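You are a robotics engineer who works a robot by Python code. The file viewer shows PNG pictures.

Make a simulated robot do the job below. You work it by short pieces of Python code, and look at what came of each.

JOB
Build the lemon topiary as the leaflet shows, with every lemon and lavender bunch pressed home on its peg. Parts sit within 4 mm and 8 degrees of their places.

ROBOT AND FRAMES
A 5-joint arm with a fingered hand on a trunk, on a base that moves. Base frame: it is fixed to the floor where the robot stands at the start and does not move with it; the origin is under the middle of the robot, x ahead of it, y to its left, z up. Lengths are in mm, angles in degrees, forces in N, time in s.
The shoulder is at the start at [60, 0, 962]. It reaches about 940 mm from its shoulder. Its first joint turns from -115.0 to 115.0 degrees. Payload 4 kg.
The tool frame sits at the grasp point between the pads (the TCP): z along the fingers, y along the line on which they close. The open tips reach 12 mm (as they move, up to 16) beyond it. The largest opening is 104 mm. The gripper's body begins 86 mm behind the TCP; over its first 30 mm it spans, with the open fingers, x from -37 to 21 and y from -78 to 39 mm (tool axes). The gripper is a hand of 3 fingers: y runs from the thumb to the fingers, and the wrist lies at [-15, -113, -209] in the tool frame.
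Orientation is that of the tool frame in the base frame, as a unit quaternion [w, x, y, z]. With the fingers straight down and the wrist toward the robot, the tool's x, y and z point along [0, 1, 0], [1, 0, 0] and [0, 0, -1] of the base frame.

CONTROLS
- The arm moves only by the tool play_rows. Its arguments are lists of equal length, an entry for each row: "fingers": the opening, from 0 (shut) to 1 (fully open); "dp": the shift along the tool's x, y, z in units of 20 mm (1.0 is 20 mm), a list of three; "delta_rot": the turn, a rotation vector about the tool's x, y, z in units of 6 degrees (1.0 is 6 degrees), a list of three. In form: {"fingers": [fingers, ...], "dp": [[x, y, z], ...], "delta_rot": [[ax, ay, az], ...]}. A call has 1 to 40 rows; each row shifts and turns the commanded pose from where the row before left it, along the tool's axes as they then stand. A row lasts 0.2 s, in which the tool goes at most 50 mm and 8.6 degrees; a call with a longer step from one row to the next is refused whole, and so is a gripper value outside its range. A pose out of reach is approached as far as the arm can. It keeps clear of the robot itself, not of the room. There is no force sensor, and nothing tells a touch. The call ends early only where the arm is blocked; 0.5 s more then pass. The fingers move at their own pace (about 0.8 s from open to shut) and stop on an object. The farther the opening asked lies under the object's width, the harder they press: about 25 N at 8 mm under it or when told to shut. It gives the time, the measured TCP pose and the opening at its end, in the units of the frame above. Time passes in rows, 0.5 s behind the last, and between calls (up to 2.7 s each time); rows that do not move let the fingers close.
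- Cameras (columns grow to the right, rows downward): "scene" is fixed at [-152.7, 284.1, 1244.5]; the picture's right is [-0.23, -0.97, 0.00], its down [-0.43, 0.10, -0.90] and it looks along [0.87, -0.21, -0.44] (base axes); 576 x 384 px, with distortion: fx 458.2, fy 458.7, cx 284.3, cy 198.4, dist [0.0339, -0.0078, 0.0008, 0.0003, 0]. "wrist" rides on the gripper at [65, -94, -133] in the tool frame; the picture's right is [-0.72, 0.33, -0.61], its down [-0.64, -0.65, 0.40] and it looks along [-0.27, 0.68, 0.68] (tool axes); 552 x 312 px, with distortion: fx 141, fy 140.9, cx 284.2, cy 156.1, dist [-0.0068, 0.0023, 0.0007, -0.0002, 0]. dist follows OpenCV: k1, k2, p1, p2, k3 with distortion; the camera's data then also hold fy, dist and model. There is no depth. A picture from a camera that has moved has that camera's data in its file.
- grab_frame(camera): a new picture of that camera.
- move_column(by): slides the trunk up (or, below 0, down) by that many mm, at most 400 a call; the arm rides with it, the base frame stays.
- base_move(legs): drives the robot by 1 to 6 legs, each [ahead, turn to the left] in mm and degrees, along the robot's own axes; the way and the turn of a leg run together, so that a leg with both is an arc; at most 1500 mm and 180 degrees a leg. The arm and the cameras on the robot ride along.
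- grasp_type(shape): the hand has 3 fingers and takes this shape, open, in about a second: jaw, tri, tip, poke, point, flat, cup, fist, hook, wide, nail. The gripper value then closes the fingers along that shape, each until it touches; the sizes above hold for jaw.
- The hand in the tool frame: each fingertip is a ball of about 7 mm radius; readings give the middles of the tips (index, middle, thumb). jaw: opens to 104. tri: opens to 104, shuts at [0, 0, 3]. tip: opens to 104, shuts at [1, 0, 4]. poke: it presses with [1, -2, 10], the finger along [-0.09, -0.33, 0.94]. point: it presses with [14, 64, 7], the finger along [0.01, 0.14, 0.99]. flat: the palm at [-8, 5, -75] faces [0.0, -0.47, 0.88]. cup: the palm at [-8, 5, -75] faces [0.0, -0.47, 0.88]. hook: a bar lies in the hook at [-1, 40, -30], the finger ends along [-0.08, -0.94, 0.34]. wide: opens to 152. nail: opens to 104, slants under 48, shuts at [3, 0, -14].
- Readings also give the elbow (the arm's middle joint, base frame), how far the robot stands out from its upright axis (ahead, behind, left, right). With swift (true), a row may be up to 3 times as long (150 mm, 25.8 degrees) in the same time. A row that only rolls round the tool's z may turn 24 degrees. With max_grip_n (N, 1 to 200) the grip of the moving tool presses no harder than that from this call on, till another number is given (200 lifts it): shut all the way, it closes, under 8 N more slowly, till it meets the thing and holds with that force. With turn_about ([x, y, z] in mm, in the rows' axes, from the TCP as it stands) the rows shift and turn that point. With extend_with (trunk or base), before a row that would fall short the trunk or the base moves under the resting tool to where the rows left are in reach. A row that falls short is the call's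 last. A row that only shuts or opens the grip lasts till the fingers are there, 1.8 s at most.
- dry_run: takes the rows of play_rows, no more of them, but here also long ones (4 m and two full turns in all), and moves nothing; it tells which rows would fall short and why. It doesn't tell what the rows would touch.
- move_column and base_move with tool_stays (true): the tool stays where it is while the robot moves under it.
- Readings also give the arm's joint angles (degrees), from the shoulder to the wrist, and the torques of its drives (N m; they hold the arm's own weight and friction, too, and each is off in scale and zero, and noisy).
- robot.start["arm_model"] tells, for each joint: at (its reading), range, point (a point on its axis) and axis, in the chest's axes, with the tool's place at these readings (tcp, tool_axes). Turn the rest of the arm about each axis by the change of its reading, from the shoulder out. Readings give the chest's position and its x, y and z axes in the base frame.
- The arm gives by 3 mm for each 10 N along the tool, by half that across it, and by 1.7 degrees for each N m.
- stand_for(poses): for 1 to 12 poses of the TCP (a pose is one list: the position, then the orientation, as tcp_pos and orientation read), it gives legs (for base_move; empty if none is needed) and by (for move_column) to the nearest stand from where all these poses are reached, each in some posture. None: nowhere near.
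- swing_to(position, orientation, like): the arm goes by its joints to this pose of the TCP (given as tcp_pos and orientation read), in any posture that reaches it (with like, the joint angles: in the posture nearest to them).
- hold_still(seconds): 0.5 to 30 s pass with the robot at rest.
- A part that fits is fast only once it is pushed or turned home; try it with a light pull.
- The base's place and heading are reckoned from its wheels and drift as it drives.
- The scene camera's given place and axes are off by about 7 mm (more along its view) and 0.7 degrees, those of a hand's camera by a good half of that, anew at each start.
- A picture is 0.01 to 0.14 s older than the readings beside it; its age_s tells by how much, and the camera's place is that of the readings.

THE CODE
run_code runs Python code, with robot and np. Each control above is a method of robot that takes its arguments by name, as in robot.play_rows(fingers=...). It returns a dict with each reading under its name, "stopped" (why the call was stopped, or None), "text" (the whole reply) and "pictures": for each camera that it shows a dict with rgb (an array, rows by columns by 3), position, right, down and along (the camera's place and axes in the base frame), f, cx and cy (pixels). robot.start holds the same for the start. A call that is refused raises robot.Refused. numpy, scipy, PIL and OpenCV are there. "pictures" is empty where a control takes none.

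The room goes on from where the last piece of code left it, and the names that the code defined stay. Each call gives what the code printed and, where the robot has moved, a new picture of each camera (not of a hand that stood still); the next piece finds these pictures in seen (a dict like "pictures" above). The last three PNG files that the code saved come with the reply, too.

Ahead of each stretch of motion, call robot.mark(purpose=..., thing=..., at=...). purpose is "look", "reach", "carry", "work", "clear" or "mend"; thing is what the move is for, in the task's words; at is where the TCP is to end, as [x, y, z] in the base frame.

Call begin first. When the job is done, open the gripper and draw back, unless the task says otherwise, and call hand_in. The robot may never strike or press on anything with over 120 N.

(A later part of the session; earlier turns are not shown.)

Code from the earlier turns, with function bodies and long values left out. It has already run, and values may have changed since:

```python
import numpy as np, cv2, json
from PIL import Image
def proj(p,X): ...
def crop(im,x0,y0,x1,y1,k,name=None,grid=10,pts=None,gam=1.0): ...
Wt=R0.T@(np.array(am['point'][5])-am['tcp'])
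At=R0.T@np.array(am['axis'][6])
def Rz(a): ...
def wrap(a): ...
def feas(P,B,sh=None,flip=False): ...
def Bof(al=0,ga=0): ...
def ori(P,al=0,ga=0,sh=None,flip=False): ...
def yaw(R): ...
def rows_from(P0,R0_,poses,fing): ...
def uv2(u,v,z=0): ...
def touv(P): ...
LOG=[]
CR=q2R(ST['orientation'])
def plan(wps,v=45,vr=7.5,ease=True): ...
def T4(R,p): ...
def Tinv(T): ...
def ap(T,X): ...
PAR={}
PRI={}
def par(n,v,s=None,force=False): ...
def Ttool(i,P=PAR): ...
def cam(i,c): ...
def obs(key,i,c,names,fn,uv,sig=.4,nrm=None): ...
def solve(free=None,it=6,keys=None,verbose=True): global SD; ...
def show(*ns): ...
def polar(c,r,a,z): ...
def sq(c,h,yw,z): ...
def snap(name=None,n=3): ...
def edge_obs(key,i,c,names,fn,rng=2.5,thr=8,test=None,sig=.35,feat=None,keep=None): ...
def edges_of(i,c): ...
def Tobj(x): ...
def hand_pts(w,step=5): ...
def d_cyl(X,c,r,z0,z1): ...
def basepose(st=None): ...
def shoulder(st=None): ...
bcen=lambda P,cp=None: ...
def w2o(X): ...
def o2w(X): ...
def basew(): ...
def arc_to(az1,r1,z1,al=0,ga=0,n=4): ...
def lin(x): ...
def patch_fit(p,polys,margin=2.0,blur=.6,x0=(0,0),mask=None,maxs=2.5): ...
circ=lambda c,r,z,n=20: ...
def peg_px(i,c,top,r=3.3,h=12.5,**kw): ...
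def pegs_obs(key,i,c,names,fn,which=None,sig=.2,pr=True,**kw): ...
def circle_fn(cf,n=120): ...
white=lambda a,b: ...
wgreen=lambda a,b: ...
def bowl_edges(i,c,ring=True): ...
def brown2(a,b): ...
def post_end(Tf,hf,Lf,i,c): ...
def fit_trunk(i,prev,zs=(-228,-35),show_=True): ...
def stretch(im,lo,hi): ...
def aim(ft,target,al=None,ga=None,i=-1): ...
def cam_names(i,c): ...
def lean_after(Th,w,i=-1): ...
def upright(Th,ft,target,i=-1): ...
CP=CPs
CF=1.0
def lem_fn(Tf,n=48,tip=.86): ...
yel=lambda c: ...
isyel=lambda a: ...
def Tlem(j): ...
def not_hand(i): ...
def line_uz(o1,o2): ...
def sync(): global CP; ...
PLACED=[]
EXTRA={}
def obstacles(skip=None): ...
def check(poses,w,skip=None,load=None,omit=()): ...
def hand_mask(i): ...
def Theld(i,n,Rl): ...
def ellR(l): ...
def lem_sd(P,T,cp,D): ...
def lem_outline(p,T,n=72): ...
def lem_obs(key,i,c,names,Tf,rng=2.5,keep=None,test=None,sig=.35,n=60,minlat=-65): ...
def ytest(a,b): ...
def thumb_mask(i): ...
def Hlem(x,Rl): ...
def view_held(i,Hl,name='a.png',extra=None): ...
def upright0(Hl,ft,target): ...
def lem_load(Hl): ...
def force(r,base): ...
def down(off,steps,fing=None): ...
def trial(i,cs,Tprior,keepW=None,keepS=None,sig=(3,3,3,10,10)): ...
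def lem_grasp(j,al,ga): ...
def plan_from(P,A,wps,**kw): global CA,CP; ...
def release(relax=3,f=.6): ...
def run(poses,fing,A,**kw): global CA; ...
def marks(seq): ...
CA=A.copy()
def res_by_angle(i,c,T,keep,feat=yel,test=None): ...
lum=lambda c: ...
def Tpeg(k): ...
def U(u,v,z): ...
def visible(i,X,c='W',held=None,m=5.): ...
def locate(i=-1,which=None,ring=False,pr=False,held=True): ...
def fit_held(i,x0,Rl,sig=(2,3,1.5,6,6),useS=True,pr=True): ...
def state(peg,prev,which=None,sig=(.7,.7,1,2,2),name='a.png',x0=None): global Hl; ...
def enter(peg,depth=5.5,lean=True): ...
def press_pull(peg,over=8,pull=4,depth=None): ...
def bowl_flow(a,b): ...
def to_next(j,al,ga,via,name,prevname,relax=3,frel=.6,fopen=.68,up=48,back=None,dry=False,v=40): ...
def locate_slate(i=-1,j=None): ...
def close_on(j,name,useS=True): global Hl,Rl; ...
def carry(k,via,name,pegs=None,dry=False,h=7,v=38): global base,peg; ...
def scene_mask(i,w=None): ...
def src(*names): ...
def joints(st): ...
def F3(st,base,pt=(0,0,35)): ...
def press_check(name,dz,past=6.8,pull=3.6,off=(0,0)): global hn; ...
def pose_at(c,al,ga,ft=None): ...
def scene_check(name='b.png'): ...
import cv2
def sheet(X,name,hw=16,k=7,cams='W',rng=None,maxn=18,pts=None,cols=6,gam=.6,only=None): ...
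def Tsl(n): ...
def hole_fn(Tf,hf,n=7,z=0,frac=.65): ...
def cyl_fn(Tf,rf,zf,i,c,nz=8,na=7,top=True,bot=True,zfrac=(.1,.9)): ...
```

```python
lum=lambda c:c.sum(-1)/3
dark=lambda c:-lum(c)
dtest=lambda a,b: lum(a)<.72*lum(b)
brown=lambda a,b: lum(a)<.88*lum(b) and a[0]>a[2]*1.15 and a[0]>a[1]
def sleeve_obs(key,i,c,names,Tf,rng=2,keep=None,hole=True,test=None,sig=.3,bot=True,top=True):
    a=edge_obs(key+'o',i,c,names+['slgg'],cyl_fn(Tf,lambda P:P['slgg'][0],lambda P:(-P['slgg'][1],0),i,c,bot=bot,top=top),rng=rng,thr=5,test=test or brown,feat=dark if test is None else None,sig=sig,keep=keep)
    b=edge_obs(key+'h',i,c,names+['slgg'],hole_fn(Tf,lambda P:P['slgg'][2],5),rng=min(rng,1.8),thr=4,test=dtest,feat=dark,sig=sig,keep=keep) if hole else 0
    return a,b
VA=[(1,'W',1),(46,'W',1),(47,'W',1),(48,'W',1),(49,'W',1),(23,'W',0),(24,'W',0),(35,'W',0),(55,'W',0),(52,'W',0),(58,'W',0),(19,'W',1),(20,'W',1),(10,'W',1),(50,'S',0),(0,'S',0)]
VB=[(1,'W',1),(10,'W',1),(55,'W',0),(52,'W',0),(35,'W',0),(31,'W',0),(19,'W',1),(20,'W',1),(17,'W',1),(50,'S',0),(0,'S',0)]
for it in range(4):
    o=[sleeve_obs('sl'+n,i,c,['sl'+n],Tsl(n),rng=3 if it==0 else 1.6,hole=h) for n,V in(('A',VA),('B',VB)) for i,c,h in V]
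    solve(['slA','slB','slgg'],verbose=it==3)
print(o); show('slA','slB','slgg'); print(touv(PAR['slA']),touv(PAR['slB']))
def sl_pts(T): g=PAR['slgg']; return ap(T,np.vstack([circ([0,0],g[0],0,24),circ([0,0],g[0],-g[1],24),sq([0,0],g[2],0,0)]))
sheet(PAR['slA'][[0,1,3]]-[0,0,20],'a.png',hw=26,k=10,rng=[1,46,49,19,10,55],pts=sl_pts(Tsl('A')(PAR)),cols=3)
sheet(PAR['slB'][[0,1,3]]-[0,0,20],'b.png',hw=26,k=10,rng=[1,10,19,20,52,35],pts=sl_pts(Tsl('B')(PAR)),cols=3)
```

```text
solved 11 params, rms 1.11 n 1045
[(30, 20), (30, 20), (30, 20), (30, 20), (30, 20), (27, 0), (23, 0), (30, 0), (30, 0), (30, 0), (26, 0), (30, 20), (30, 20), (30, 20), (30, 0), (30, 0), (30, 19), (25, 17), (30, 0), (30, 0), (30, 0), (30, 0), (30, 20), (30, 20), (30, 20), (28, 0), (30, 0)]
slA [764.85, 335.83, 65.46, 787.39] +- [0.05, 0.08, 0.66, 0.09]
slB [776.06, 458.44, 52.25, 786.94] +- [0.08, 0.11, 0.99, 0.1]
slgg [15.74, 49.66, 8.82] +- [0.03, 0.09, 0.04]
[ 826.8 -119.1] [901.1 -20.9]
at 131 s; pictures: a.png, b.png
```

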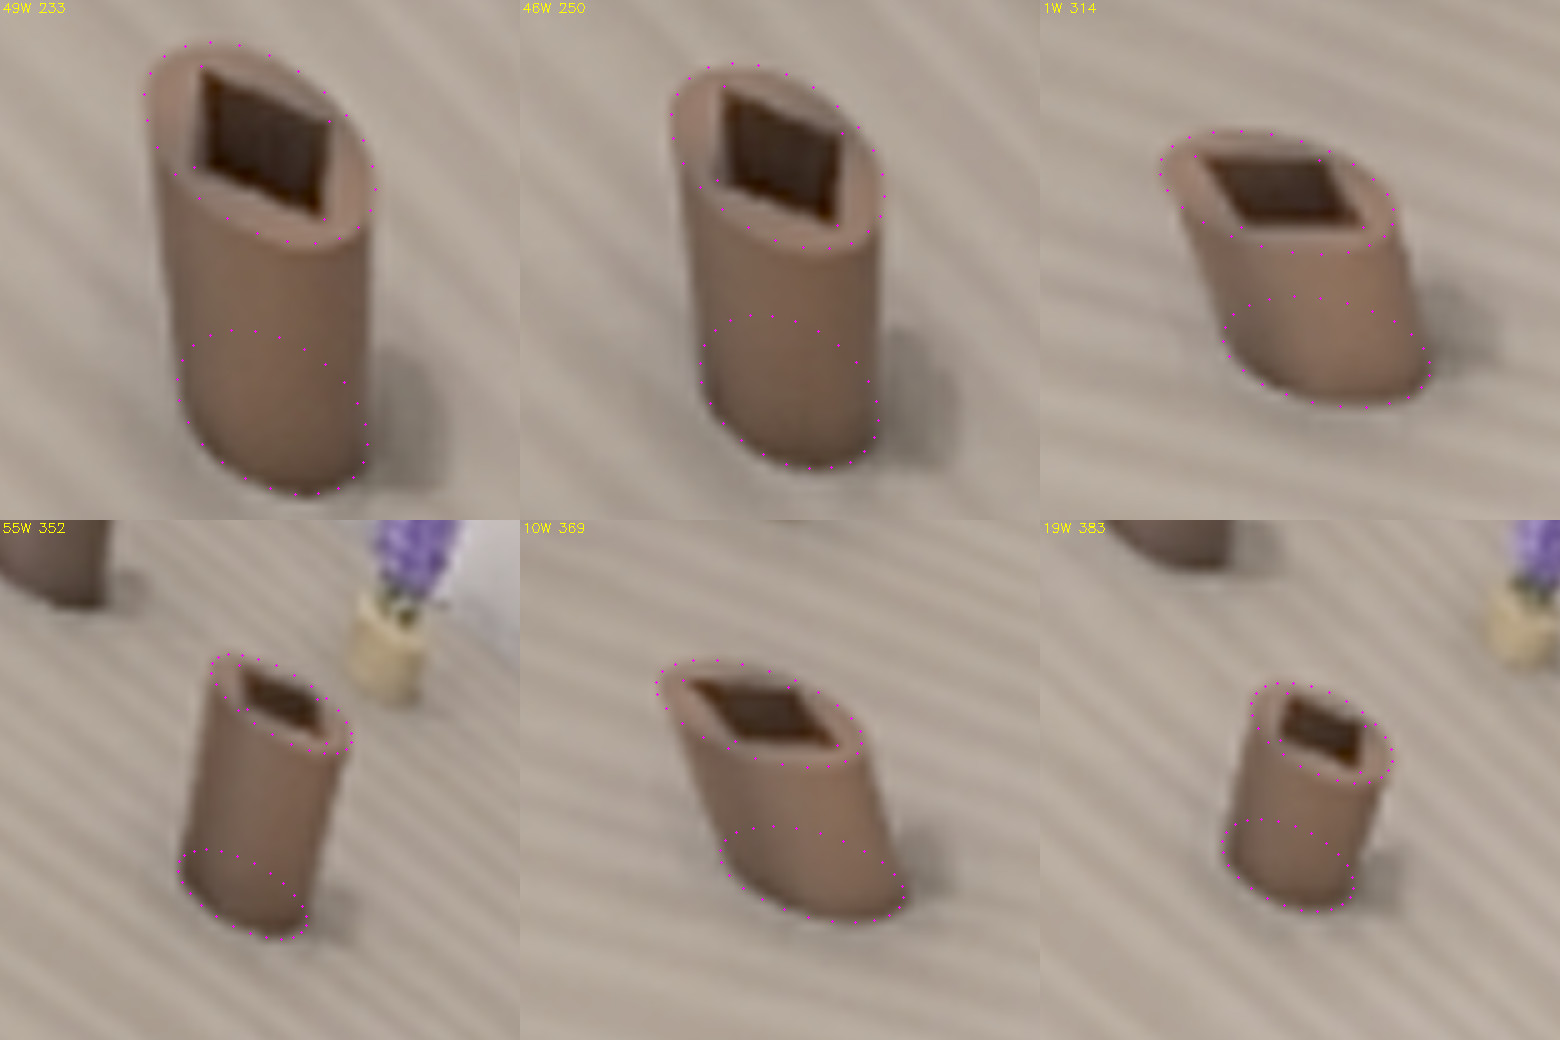

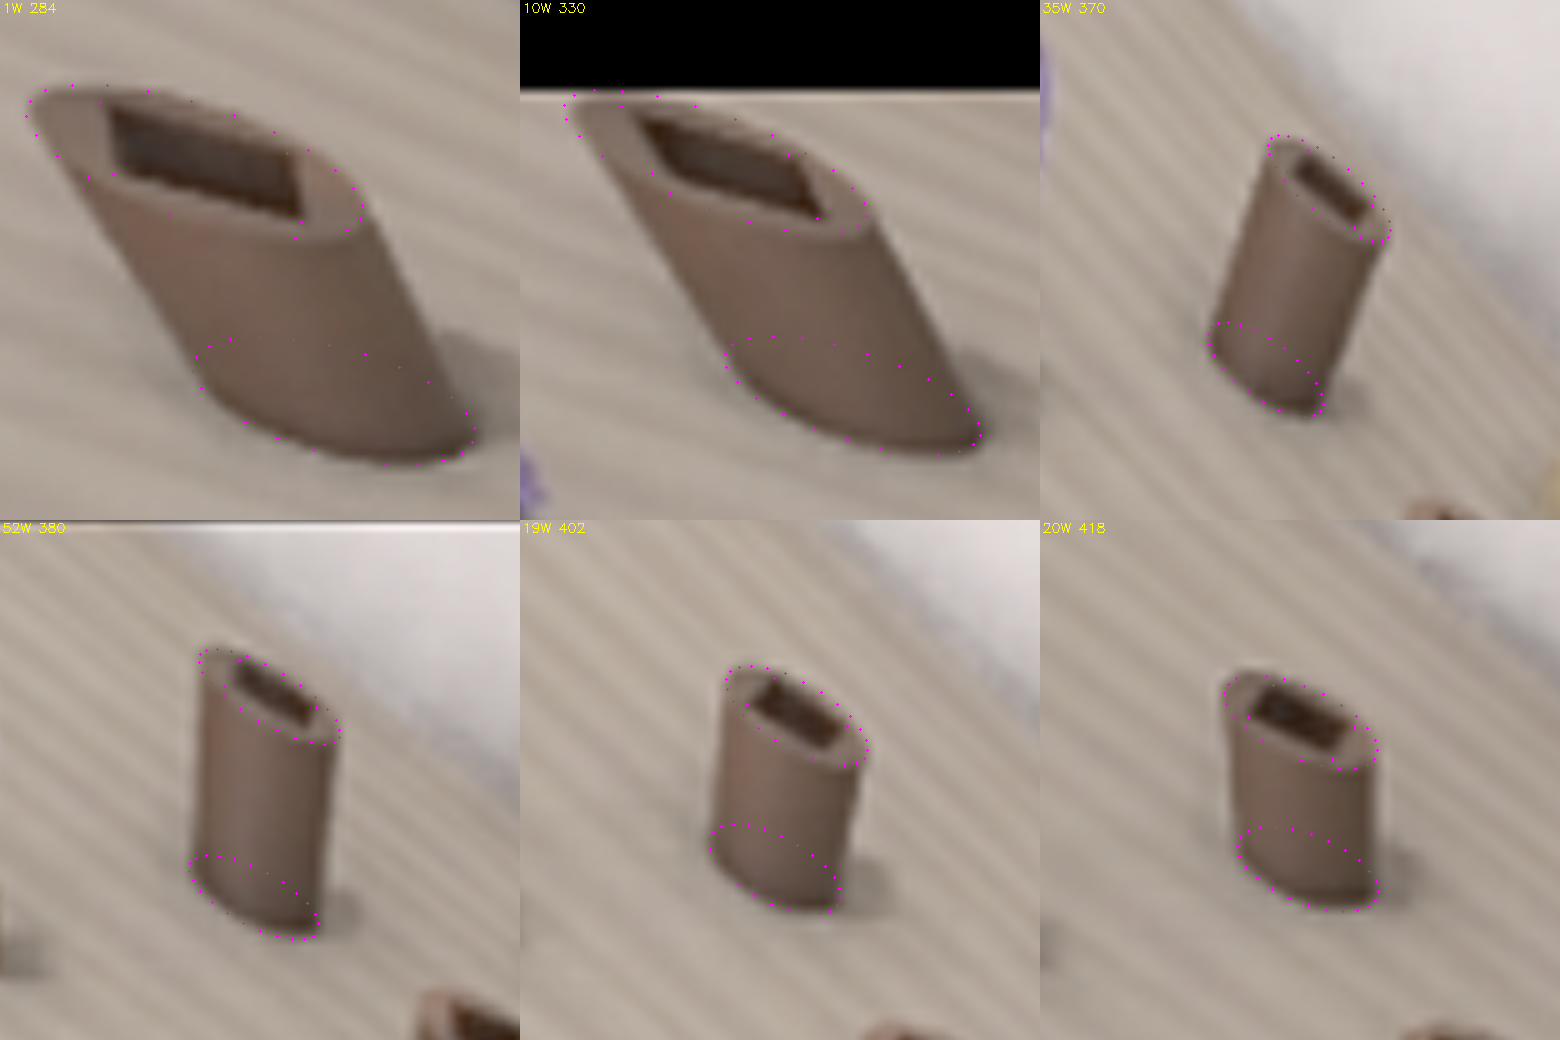

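```python
print('At',At,'Wt',Wt); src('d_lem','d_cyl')
def B_at(al,ga,P,sh): return feas(np.array(P,float),Bof(al,ga),np.array(sh,float),False)
B=PAR['bowl']; c=np.array([B[0],B[1],B[3]+50-14])
def clear_w(P,R,w,O=None,skip=None):
    H=hand_pts(w,4); X=H[:,:3]@R.T+P; O=obstacles(skip) if O is None else O
    return {k:round(float((o(X)-H[:,3]).min())) for k,o in O.items() if (o(X)-H[:,3]).min()<50}
for v in (-219,-357):
  for al in (-55,-45,-35,-28,28,35,45,55):
    sh=uv2(70,v,962); R=B_at(al,0,c,sh); up=R.T@[0,0,1]
    print(v,al,'up in tool',up.round(2),clear_w(c,R,30),clear_w(c,R,44))
```

```text
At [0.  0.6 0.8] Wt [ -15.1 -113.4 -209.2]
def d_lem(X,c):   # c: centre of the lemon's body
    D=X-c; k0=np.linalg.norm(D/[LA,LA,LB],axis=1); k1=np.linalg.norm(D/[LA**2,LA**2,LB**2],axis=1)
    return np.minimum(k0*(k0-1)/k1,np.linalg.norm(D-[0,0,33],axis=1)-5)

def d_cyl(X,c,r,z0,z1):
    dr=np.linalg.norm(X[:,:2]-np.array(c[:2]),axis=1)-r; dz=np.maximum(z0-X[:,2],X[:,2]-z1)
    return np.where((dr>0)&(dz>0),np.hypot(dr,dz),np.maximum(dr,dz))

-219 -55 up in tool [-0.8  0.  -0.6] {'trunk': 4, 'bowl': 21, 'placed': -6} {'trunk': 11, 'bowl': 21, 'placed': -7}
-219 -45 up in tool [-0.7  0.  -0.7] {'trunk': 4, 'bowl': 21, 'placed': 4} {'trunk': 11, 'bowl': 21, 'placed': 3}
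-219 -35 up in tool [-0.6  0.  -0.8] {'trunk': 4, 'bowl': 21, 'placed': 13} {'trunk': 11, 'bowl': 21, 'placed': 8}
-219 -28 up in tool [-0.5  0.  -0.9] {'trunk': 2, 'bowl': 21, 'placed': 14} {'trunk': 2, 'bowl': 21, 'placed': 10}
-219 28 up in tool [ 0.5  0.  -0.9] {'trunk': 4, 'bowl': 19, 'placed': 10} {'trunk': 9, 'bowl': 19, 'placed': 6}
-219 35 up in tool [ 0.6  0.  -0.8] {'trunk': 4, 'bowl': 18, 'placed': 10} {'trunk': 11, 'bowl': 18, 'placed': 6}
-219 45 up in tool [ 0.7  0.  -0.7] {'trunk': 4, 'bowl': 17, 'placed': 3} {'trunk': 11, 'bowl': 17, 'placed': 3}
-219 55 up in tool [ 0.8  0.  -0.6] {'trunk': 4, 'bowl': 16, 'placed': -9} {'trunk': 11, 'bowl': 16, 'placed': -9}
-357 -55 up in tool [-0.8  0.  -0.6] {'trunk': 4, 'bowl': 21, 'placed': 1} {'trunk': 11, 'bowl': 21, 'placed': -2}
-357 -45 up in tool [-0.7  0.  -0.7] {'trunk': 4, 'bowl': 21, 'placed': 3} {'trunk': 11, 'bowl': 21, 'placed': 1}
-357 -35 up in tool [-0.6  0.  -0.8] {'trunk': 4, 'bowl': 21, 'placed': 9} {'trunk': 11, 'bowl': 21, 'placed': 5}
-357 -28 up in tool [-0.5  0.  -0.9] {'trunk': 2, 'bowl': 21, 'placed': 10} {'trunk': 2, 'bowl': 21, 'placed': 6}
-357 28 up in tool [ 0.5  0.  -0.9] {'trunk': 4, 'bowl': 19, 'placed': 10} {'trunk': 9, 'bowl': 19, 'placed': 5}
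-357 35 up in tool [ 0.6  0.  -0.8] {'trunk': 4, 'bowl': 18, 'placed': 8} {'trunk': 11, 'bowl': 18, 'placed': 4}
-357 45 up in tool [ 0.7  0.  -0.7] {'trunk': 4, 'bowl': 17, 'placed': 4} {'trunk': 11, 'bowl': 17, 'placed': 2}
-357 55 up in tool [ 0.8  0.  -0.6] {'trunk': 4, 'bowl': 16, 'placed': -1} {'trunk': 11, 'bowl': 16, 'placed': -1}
at 131 s; pictures: none, as the robot has not moved
```

```python
B=PAR['bowl']; par('tk',[B[0],B[1],994,0,0,31.7],[6,6,3,2,2,8],force=True); par('tkw',[8.0],[.5],force=True)
Ttk=lambda P:Tobj(P['tk'])
def tk_pts(T): return ap(T,np.vstack([sq([0,0],8,0,0),sq([0,0],8,0,-10),sq([0,0],8,0,-186),[[0,0,14]],circ([0,0],3,14,8)]))
o=[]
for i,c in((62,'W'),(55,'W'),(49,'W'),(56,'S')):
    p=cam(i,c); q=proj(p,PAR['tk'][:3])[0]; hw=50 if c=='W' else 20; k=1000//(2*hw)
    o.append(crop(p,int(q[0])-hw,int(q[1])-hw*.7,int(q[0])+hw,int(q[1])+hw*.7,k,pts=proj(p,tk_pts(Ttk(PAR))),gam=.6)[:690])
Image.fromarray(np.vstack([np.hstack(o[:2]),np.hstack(o[2:])])).save('a.png')
```

```text
at 131 s; pictures: a.png
```

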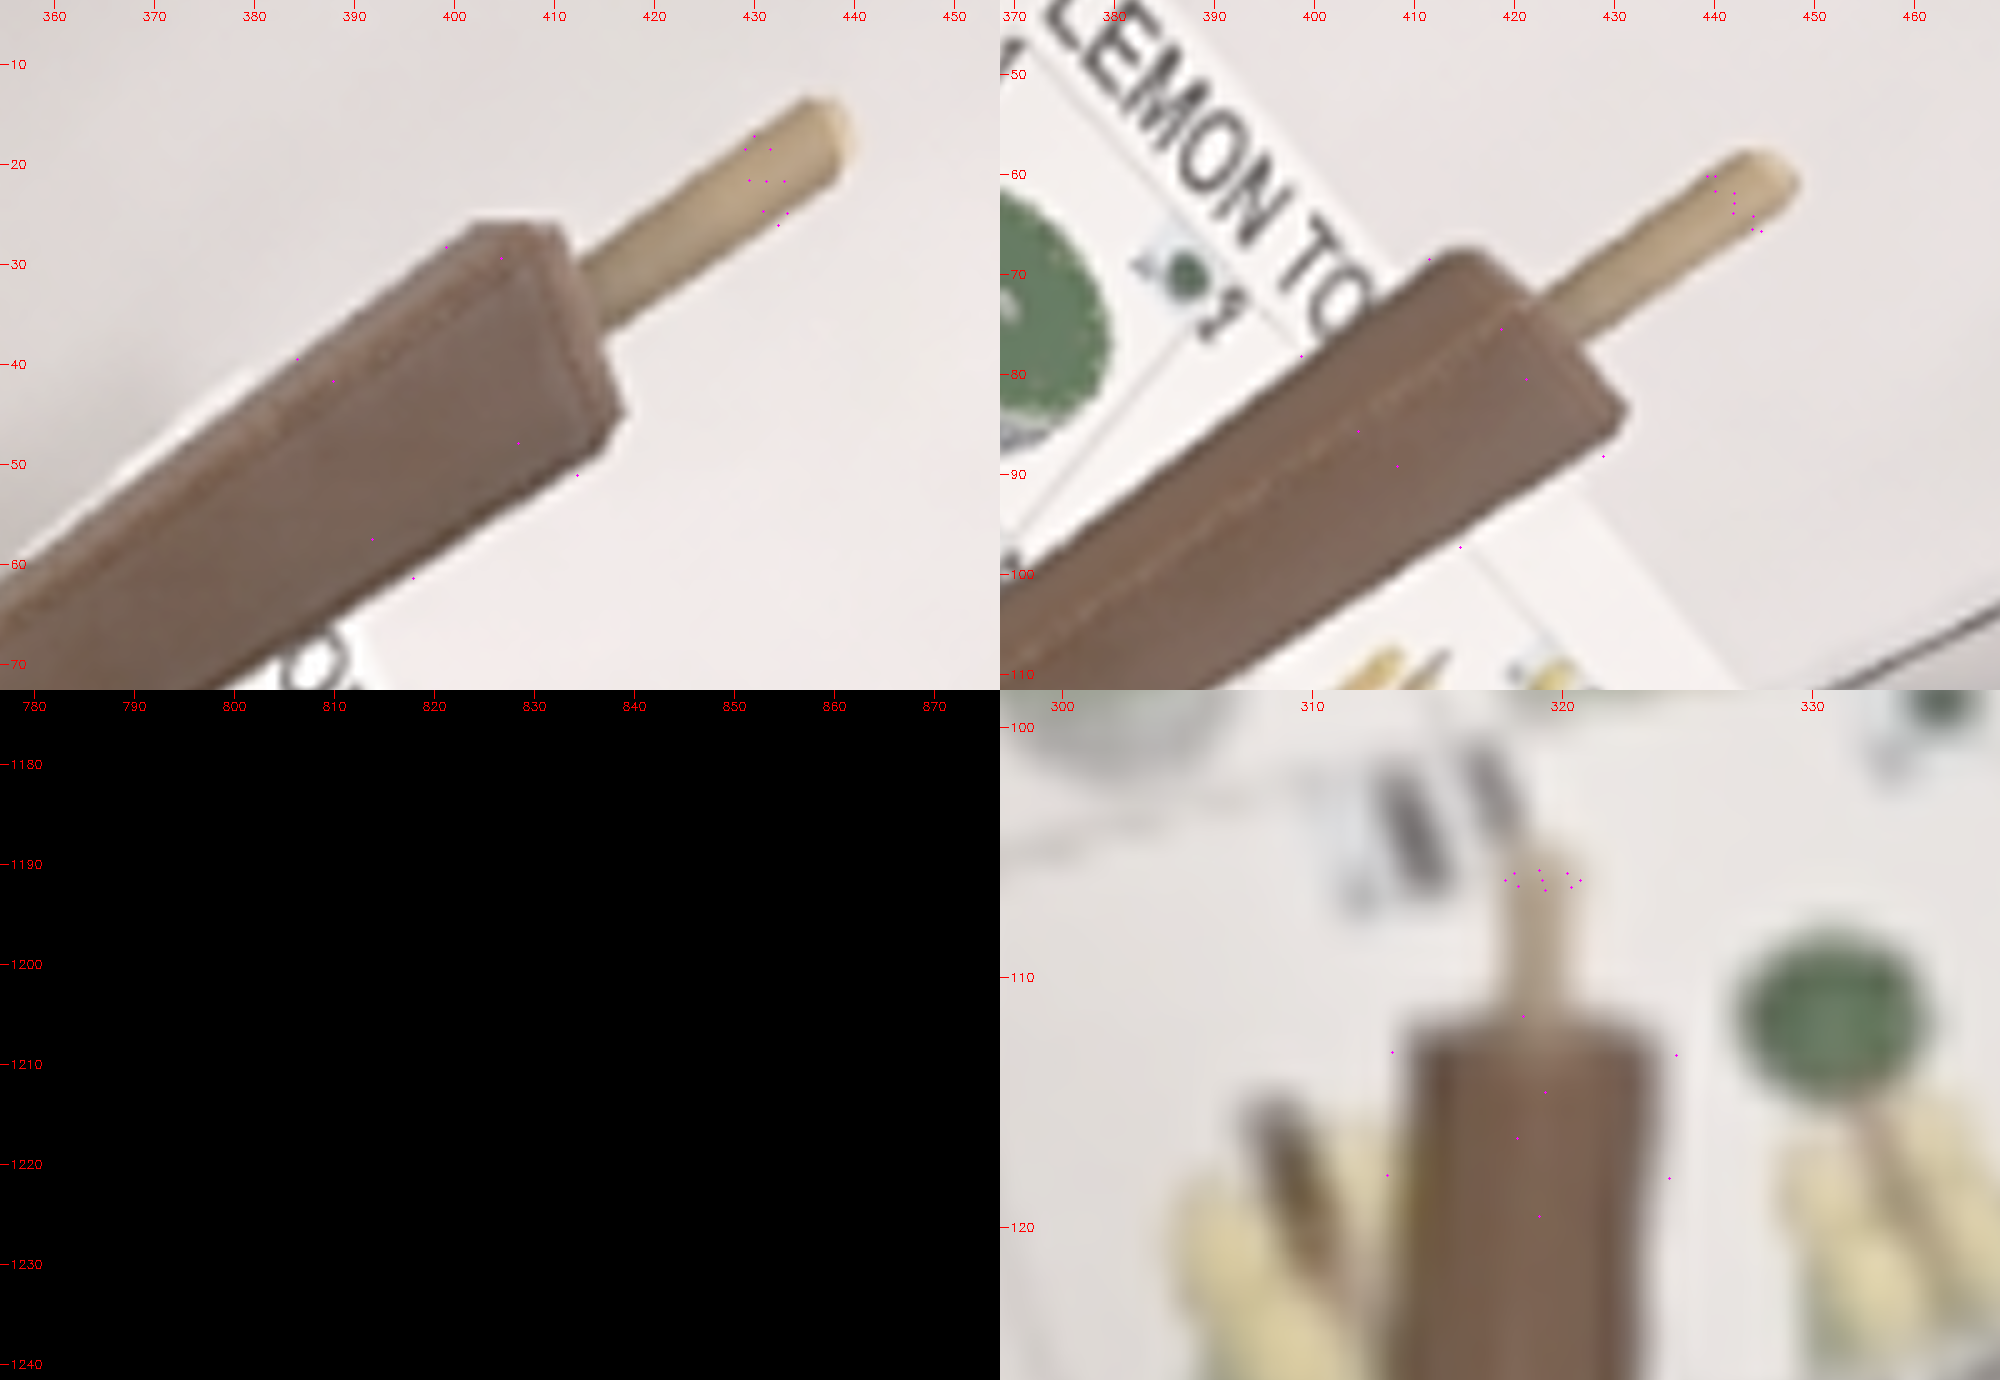

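```python
par('tkw',[8.0,1.5,3.,15.],[.15,.6,.3,2],force=True)   # half width, chamfer, peg radius, peg height
def octa(h,c): return np.array([Rz(90*k)@v for k in range(4) for v in ([h,h-c,0],[h-c,h,0])])
def trunk_fn(Tf,zs,i,c):
    cp=cam(i,c)['position']; cl=ap(Tinv(Tf(PAR)),cp); C=octa(*PAR['tkw'][:2])[:,:2]
    a=wrap(np.degrees(np.arctan2(*(C-cl[:2]).T[::-1])-np.arctan2(-cl[1],-cl[0]))); ix=[np.argmin(a),np.argmax(a)]
    def fn(P,cp):
        T=Tf(P); C=octa(*P['tkw'][:2])[ix]; X=np.vstack([np.c_[np.tile(k[:2],(len(zs),1)),zs] for k in C])
        return ap(T,X),np.tile(T[:3,2],(len(X),1)),ap(T,X*[0,0,1])
    return fn
tbrown=lambda a,b: a[0]>a[1]*1.12 and a[0]>a[2]*1.2 and lum(a)<125 and not(b[0]>b[1]*1.12 and b[0]>b[2]*1.3 and lum(b)<125 and b[1]<b[2]*1.5) and np.abs(a-b).max()>14
tan_=lambda a,b: a[0]>a[2]*1.18 and (b[0]-b[2])<.7*(a[0]-a[2]) and lum(b)>lum(a)
def trunk_obs(i,c,name='tk',zs=None,keep=None,rng=2,pegtoo=True):
    Tf=lambda P:Tobj(P[name]); zs=np.linspace(-175,-5,22) if zs is None else zs
    if keep is None and c=='W': keep=not_hand(i)
    a=edge_obs(name,i,c,[name,'tkw'],trunk_fn(Tf,zs,i,c),rng=rng,thr=5,test=tbrown,sig=.45,keep=keep)
    b=edge_obs(name+'p',i,c,[name,'tkw'],cyl_fn(Tf,lambda P:P['tkw'][2],lambda P:(3,P['tkw'][3]-1),i,c,nz=5,top=False,bot=False),rng=rng,thr=4,test=tan_,sig=.35,keep=keep) if pegtoo else 0
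    return a,b
VT=[(62,'W'),(60,'W'),(58,'W'),(55,'W'),(52,'W'),(49,'W'),(46,'W'),(43,'W'),(40,'W'),(35,'W'),(56,'S'),(50,'S')]
for it in range(4):
    o=[trunk_obs(i,c,rng=3 if it==0 else 1.6) for i,c in VT]
    pt_=[('tkt',62,'W',[439.3,16.]),('tkt',55,'W',[447.,59.]),('tkt',56,'S',[319.4,105.3])]
    for k,i,c,uv in pt_: obs(k,i,c,['tk','tkw'],lambda P,cp:ap(Ttk(P),[[0,0,P['tkw'][3]]]),[uv],.6)
    for k,i,c,uv in [('tks',56,'S',[319.,113.0])]: obs(k,i,c,['tk'],lambda P,cp:ap(Ttk(P),[[0,0,0]]),[uv],.4)
    solve(['tk','tkw'],verbose=it==3)
print(o); show('tk','tkw'); print('foot',ap(Ttk(PAR),[0,0,-187]),B)
def tk_pts(T): g=PAR['tkw']; O=octa(g[0],g[1]); return ap(T,np.vstack([O-[0,0,1.5],O-[0,0,20],O-[0,0,186],[[0,0,g[3]]],circ([0,0],g[2],g[3]-1,8)]))
o=[]
for i,c in((62,'W'),(55,'W'),(52,'W'),(56,'S')):
    p=cam(i,c); q=proj(p,PAR['tk'][:3])[0]; hw=50 if c=='W' else 20; k=1000//(2*hw)
    o.append(crop(p,int(q[0])-hw,int(q[1])-hw*.7,int(q[0])+hw,int(q[1])+hw*.7,k,pts=proj(p,tk_pts(Ttk(PAR))),gam=.6)[:690])
Image.fromarray(np.vstack([np.hstack(o[:2]),np.hstack(o[2:])])).save('a.png')
```

```text
solved 10 params, rms 0.74 n 417
[(42, 9), (44, 10), (41, 10), (14, 10), (9, 10), (18, 0), (20, 0), (26, 0), (33, 0), (9, 0), (41, 10), (43, 10)]
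tk [699.37, -2.76, 994.42, -0.04, 0.06, 29.98] +- [0.08, 0.03, 0.74, 0.03, 0.05, 0.64]
tkw [8.26, 1.6, 2.91, 17.06] +- [0.08, 0.22, 0.04, 0.76]
foot [699.2  -2.9 807.4] [699.1  -3.   31.7 808.4]
at 131 s; pictures: a.png
```

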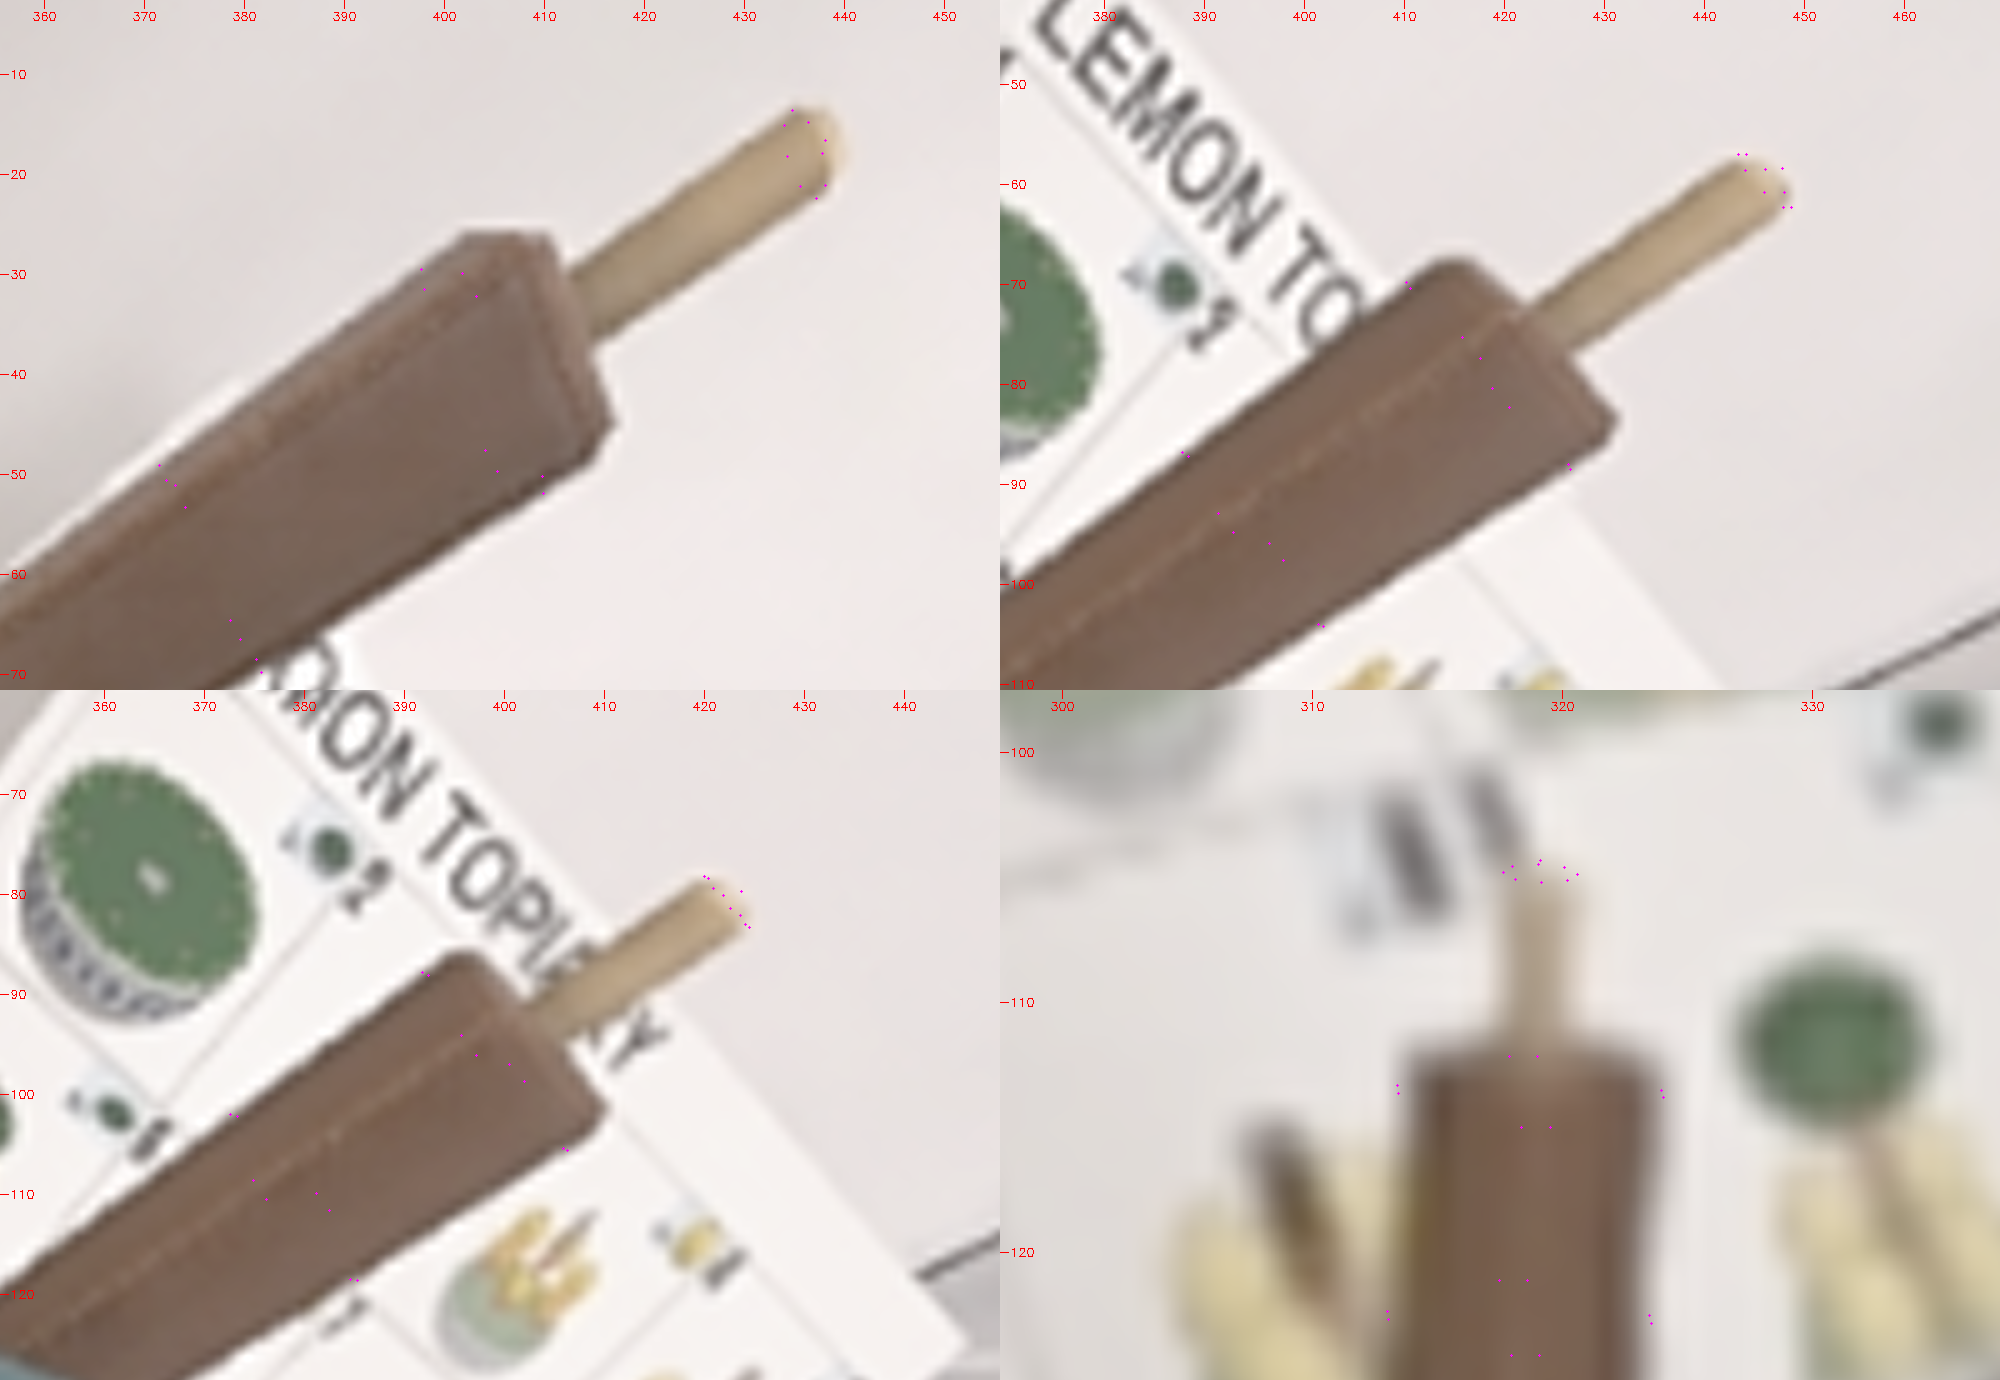

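```python
PAR['tk'][2]=995.5; PAR['tkw'][3]=16; PRI['tkw']=(PAR['tkw'].copy(),np.array([.05,.1,.05,.3]))
zt=PAR['zt'][0]
for n in 'ABCD': EXTRA['lav'+n]=(lambda n:lambda X:d_cyl(X,PAR['lav'+n],13,730,zt+76))(n)
for n in 'AB': EXTRA['sl'+n]=(lambda n:lambda X:d_cyl(X,PAR['sl'+n],16,730,788))(n)
EXTRA['hold']=lambda X:d_cyl(X,PAR['hold'],40,730,778)
EXTRA['big']=lambda X:np.minimum(d_cyl(X,PAR['big'],83,766,780),d_cyl(X,PAR['big'],56,730,791))
EXTRA['small']=lambda X:d_cyl(X,uv2(505,48,0),62,730,791)
def approach(G,al,ga,via,name,prevname,relax=3,frel=.6,fopen=.68,up=48,dry=False,v=42,back=(85,42),zb=None,zc=None,k1=3,omit=()):
    p1,f1,P=release(relax,frel); Rg=ori(G,al,ga)
    if zb is None: zb=-(Rg[:,2]+[0,0,-1])
    if zc is None: zc=-(CR[:,2]+[0,0,-1])
    zb=np.array(zb)/np.linalg.norm(zb); zc=np.array(zc)/np.linalg.norm(zc)
    wps=[(P+zc*up,*CA)]+via+[(G+zb*b,al,ga) for b in back]+[(G,al,ga)]
    p2,A=plan_from(P,CA,wps,v=v)
    print(len(p2),'leave',check(p2[:k1],104*frel),'go',check(p2[k1:],104*fopen,omit=omit))
    if dry:
        print(robot.dry_run(**rows_from(CP,CR,(p1+p2)[-40:],[fopen]*len((p1+p2)[-40:])))['text'][:200]); return
    r=marks([(dict(purpose='clear',thing=prevname,at=p2[k1-1][0].tolist()),p1+p2[:k1],f1+[frel]*k1),(dict(purpose='reach',thing=name,at=G.tolist()),p2[k1:],[fopen]*(len(p2)-k1))]); CA[:]=A
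    snap('around '+name); return r
FTS=np.array([-1.8,1.5,5.]); SLD=14
cA=PAR['slA'][[0,1,3]]-[0,0,SLD]; G,RG=pose_at(cA,32,0,FTS); print(G,touv(o2w(G)),yaw(RG))
via=[(U(490,-345,915),2,0),(U(540,-230,915),12,0),(U(690,-160,885),27,0)]
approach(G,32,0,via,'first sleeve','lemon 6',relax=2.5,frel=.6,fopen=.5,dry=True,back=(70,35))
```

```text
[770.3 326.8 778.6] [ 825.  -119.6] 10.647994277466635
17 leave {'trunk': 21, 'bowl': 43, 'placed': 8} go {'trunk': 50, 'table': 24, 'placed': 25, 'lavA': 38, 'slA': 7}
would fall short: row 12, 13, 14, 15, 16, 17, 18, 19 (row 12: the arm would meet the robot's body; short by 22.0 mm and 3.0 degrees; another posture of the arm reaches the last pose; with extend_with
at 131 s; pictures: scene, wrist
```

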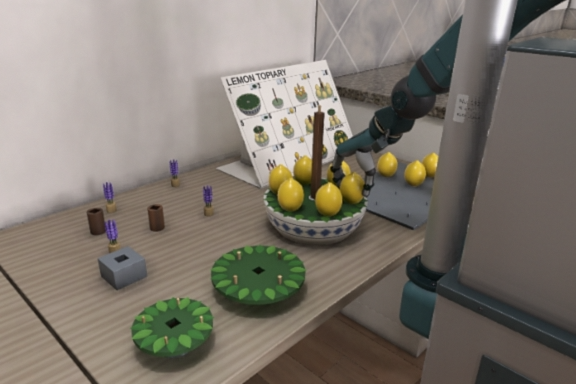

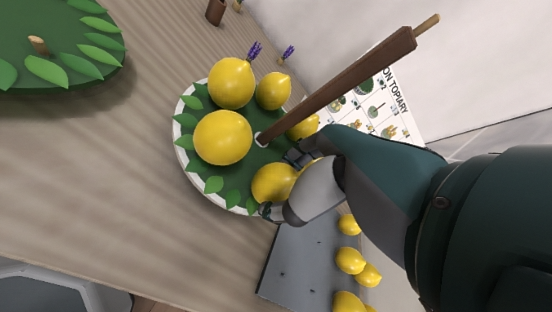

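```python
def dry(wps,**kw):
    ps,_=plan(wps,v=80,vr=12); ps=ps[-40:]; return robot.dry_run(**rows_from(CP,CR,ps,[CF]*len(ps)),**kw)['text'].split('\n')[0][:170]
sh=shoulder(); print(basepose(),basew(),touv(basew()),touv(o2w(sh)))
def polP(az,r,z): a=np.radians(basepose()[2]+az); return np.array([sh[0]+r*np.cos(a),sh[1]+r*np.sin(a),z])
for r_,z_,al in((770,778,32),(770,900,32),(570,1050,32),(450,915,0)):
    for az in (96,99,102,105):
        print(r_,z_,al,az,dry([(CP+[0,0,60],*CA),(polP(85,r_,max(z_,900)),al,0),(polP(85,r_,z_),al,0),(polP(az,r_,z_),al,0)]))
```

```text
[ 212.2 -214.4  -58.2] [ 211.4 -212.8  -57.5] [  67.  -292.4] [  67.6 -352.4]
770 778 32 96 every row is in reach
770 778 32 99 every row is in reach
770 778 32 102 every row is in reach
770 778 32 105 every row is in reach
770 900 32 96 every row is in reach
770 900 32 99 every row is in reach
770 900 32 102 every row is in reach
770 900 32 105 every row is in reach
570 1050 32 96 every row is in reach
570 1050 32 99 every row is in reach
570 1050 32 102 every row is in reach
570 1050 32 105 every row is in reach
450 915 0 96 every row is in reach
450 915 0 99 every row is in reach
450 915 0 102 every row is in reach
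450 915 0 105 every row is in reach
at 131 s; pictures: scene, wrist
```

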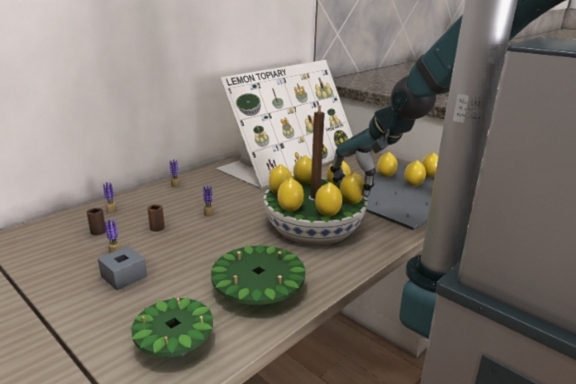

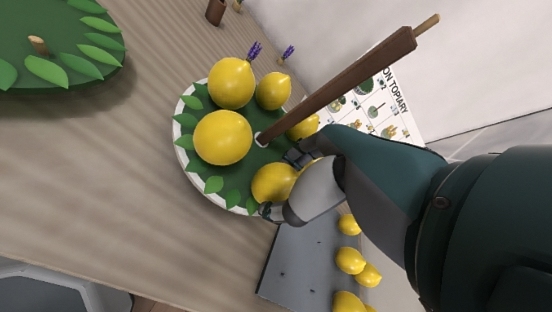

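```python
for r_,z_,al in((790,778,32),(790,850,32)):
    for az in (106,107,108,109,110):
        print(r_,z_,al,az,dry([(CP+[0,0,60],*CA),(polP(85,r_,max(z_,900)),al,0),(polP(85,r_,z_),al,0),(polP(az,r_,z_),al,0)])[:90])
def azq(P,al,ga):
    R=ori(P,al,ga); w=P+R@Wt-shoulder(); return wrap(np.degrees(np.arctan2(w[1],w[0]))-basepose()[2])
print(azq(G,32,0),azq(polP(105,790,778),32,0),azq(polP(105,790,778),-32,0),RG[:,2])
```

```text
790 778 32 106 every row is in reach
790 778 32 107 every row is in reach
790 778 32 108 every row is in reach
790 778 32 109 every row is in reach
790 778 32 110 every row is in reach
790 850 32 106 every row is in reach
790 850 32 107 every row is in reach
790 850 32 108 every row is in reach
790 850 32 109 every row is in reach
790 850 32 110 every row is in reach
103.9372852731318 102.39560744657376 106.08599057729191 [-0.1  0.5 -0.8]
at 131 s; pictures: scene, wrist
```

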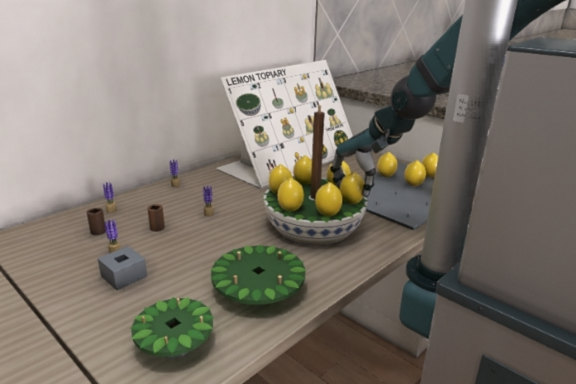

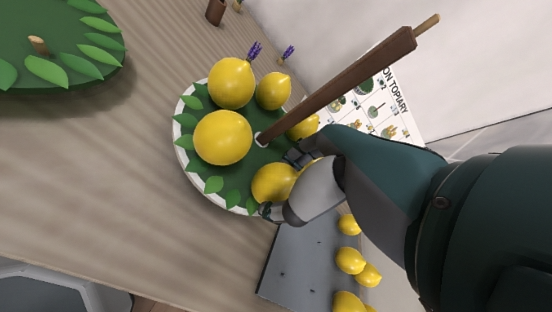

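```python
via=[(U(490,-345,915),2,0),(U(545,-258,915),12,0),(U(700,-200,890),27,0)]
approach(G,32,0,via,'first sleeve','lemon 6',relax=2.5,frel=.6,fopen=.5,dry=True,back=(70,35))
```

```text
16 leave {'trunk': 21, 'bowl': 43, 'placed': 8} go {'trunk': 45, 'table': 24, 'placed': 27, 'lavA': 38, 'slA': 7}
every row is in reach
fingertips at the last pose, as now bent (base frame): [[800.0, 339.0, 778.0], [802.0, 325.0, 770.0], [741.0, 323.0, 776.0]]
at 131 s; pictures: scene, wrist
```

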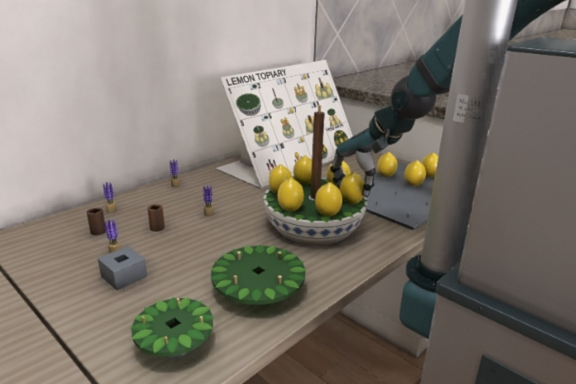

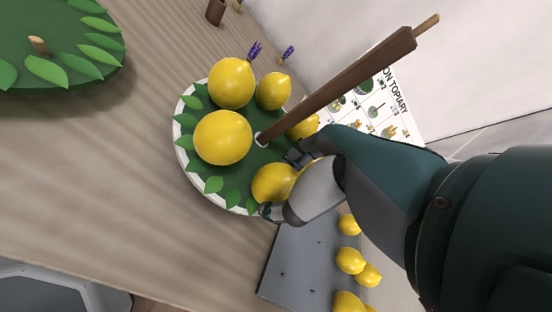

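```python
r=approach(G,32,0,via,'first sleeve','lemon 6',relax=2.5,frel=.6,fopen=.5,back=(70,35))
i=len(LOG)-1
def locate_tab(i=-1,sl='AB',extra=None,hole=True):
    i=i%len(LOG); kp=not_hand(i)
    for it in range(3):
        o=[sleeve_obs('sl'+n,i,'W',['sl'+n],Tsl(n),rng=3 if it==0 else 1.6,keep=kp,hole=hole) for n in sl]; solve(['n%d'%i],verbose=False)
    print(o,end=' '); show('n%d'%i)
locate_tab(i); print('sleeve in tool',ap(Tinv(Ttool(i)),cA))
crop(LOG[i]['W'],210,110,350,240,9,'a.png',pts=np.vstack([edges_of(i,'W'),proj(cam(i,'W'),sl_pts(Tsl('A')(PAR)))]),gam=.7)
```

```text
16 leave {'trunk': 21, 'bowl': 43, 'placed': 8} go {'trunk': 45, 'table': 24, 'placed': 27, 'lavA': 38, 'slA': 7}
t 136.2 stop None tcp [767.8 325.8 778.6] err [-2.5 -1.   0. ] rot err [0.24, -0.04, -0.12] w 51.6 q [-103.9, 58.0, 0.0, 65.0, 0.0, 9.5, 46.1] chest [211.9, -213.4, 961.7]
[(11, 20), (30, 20)] n63 [0.37, 3.45, -0.07, -0.08, -0.02, -0.0] +- [0.11, 0.2, 0.27, 0.08, 0.08, 0.08]
sleeve in tool [-0.4  0.3  6.2]
at 136 s; pictures: scene, wrist, a.png
```

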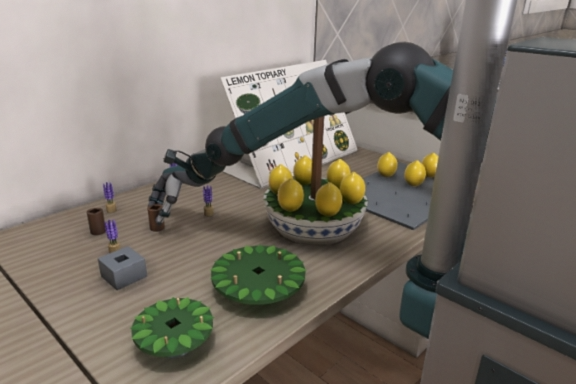

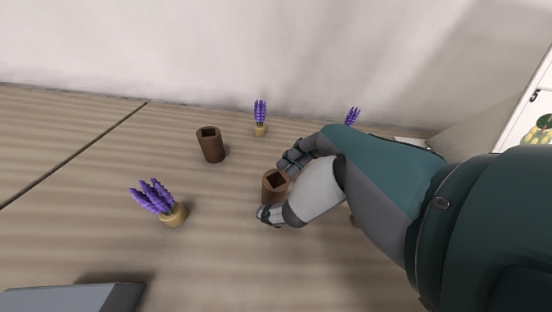

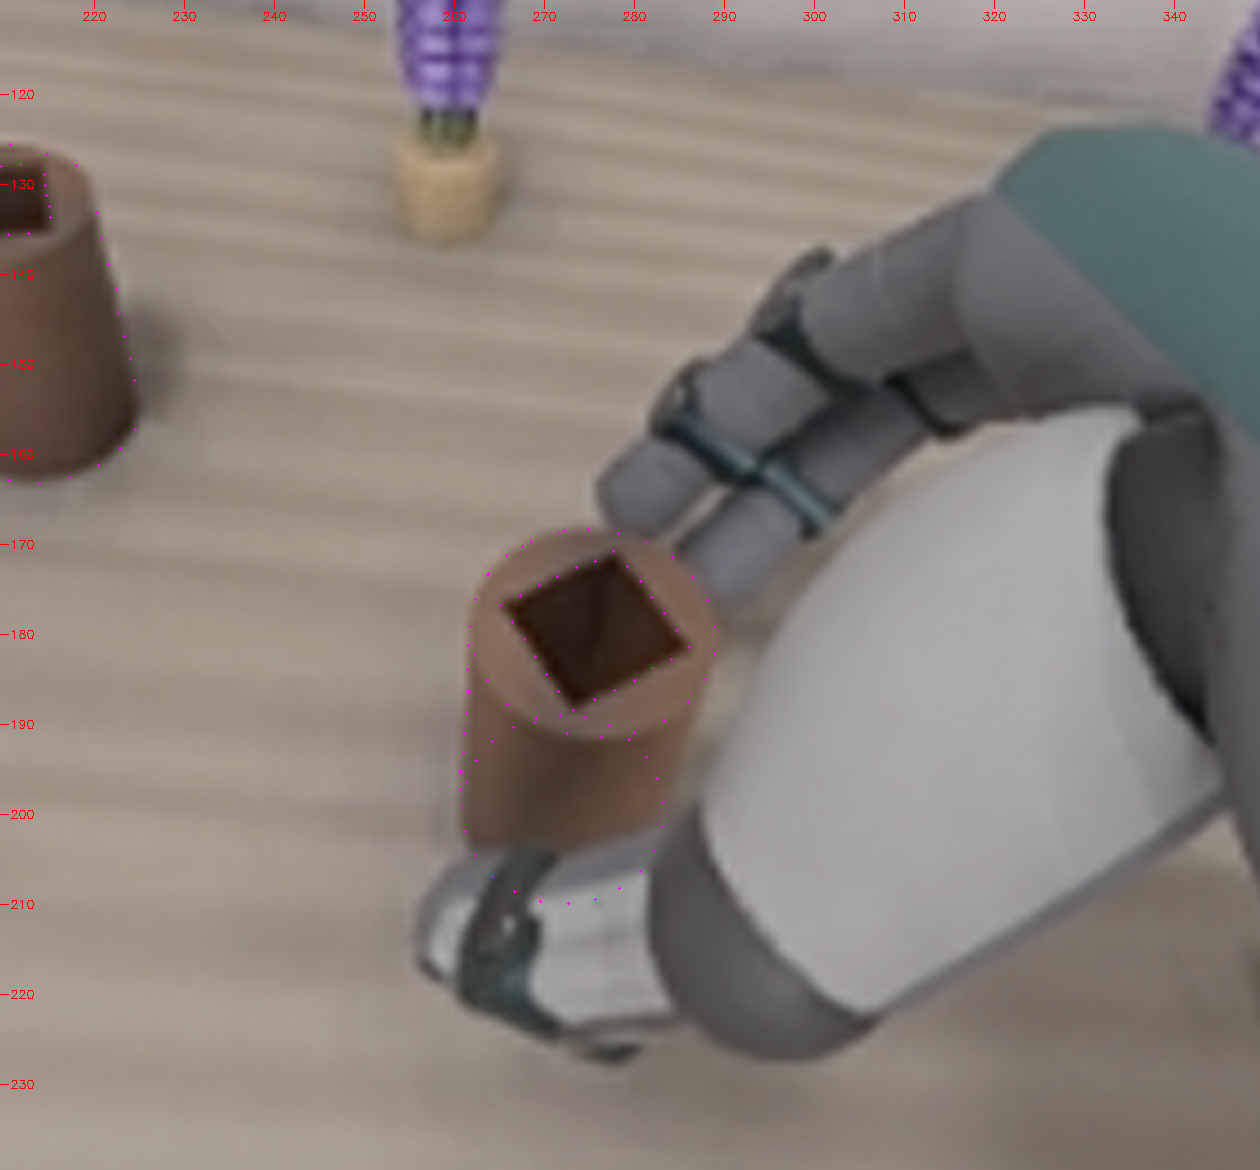

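```python
P=CP+[-1.6,1.6,0]; r=run([(P,ori(P,*CA))]*2,[.44,.38],CA); snap('sleeve near'); i=len(LOG)-1; locate_tab(i)
x=ap(Tinv(Ttool(i)),cA); up=Ttool(i)[2,:3]; e=np.cross([0,1,0],-up); e/=np.linalg.norm(e); print('sleeve in tool',x,'lat',x@e,'tips lat',np.array(r['fingertips'])@e,r['fingertips'])
crop(LOG[i]['W'],240,140,320,230,12,'a.png',pts=np.vstack([proj(cam(i,'W'),sl_pts(Tsl('A')(PAR))),proj(cam(i,'W'),ap(Ttool(i),np.array(r['fingertips'])))]),gam=.7)
```

```text
t 137.3 stop None tcp [767.7 327.6 777.9] err [-1.  -0.8 -0.7] rot err [0.25, 0.09, -0.08] w 39.4 q [-104.0, 58.2, 0.0, 64.6, 0.0, 9.7, 46.2] chest [211.9, -213.4, 961.7]
[(9, 13), (30, 20)] n64 [-0.9, 2.39, -0.26, -0.19, 0.04, 0.1] +- [0.11, 0.2, 0.28, 0.08, 0.08, 0.08]
sleeve in tool [-1.8  1.3  4.5] lat 0.9046441190858722 tips lat [ 7.1 -7.   0.8] [[6.0, 26.6, 3.8], [-10.9, 27.1, 4.2], [-0.5, -27.2, 2.3]]
at 137 s; pictures: scene, wrist, a.png
```

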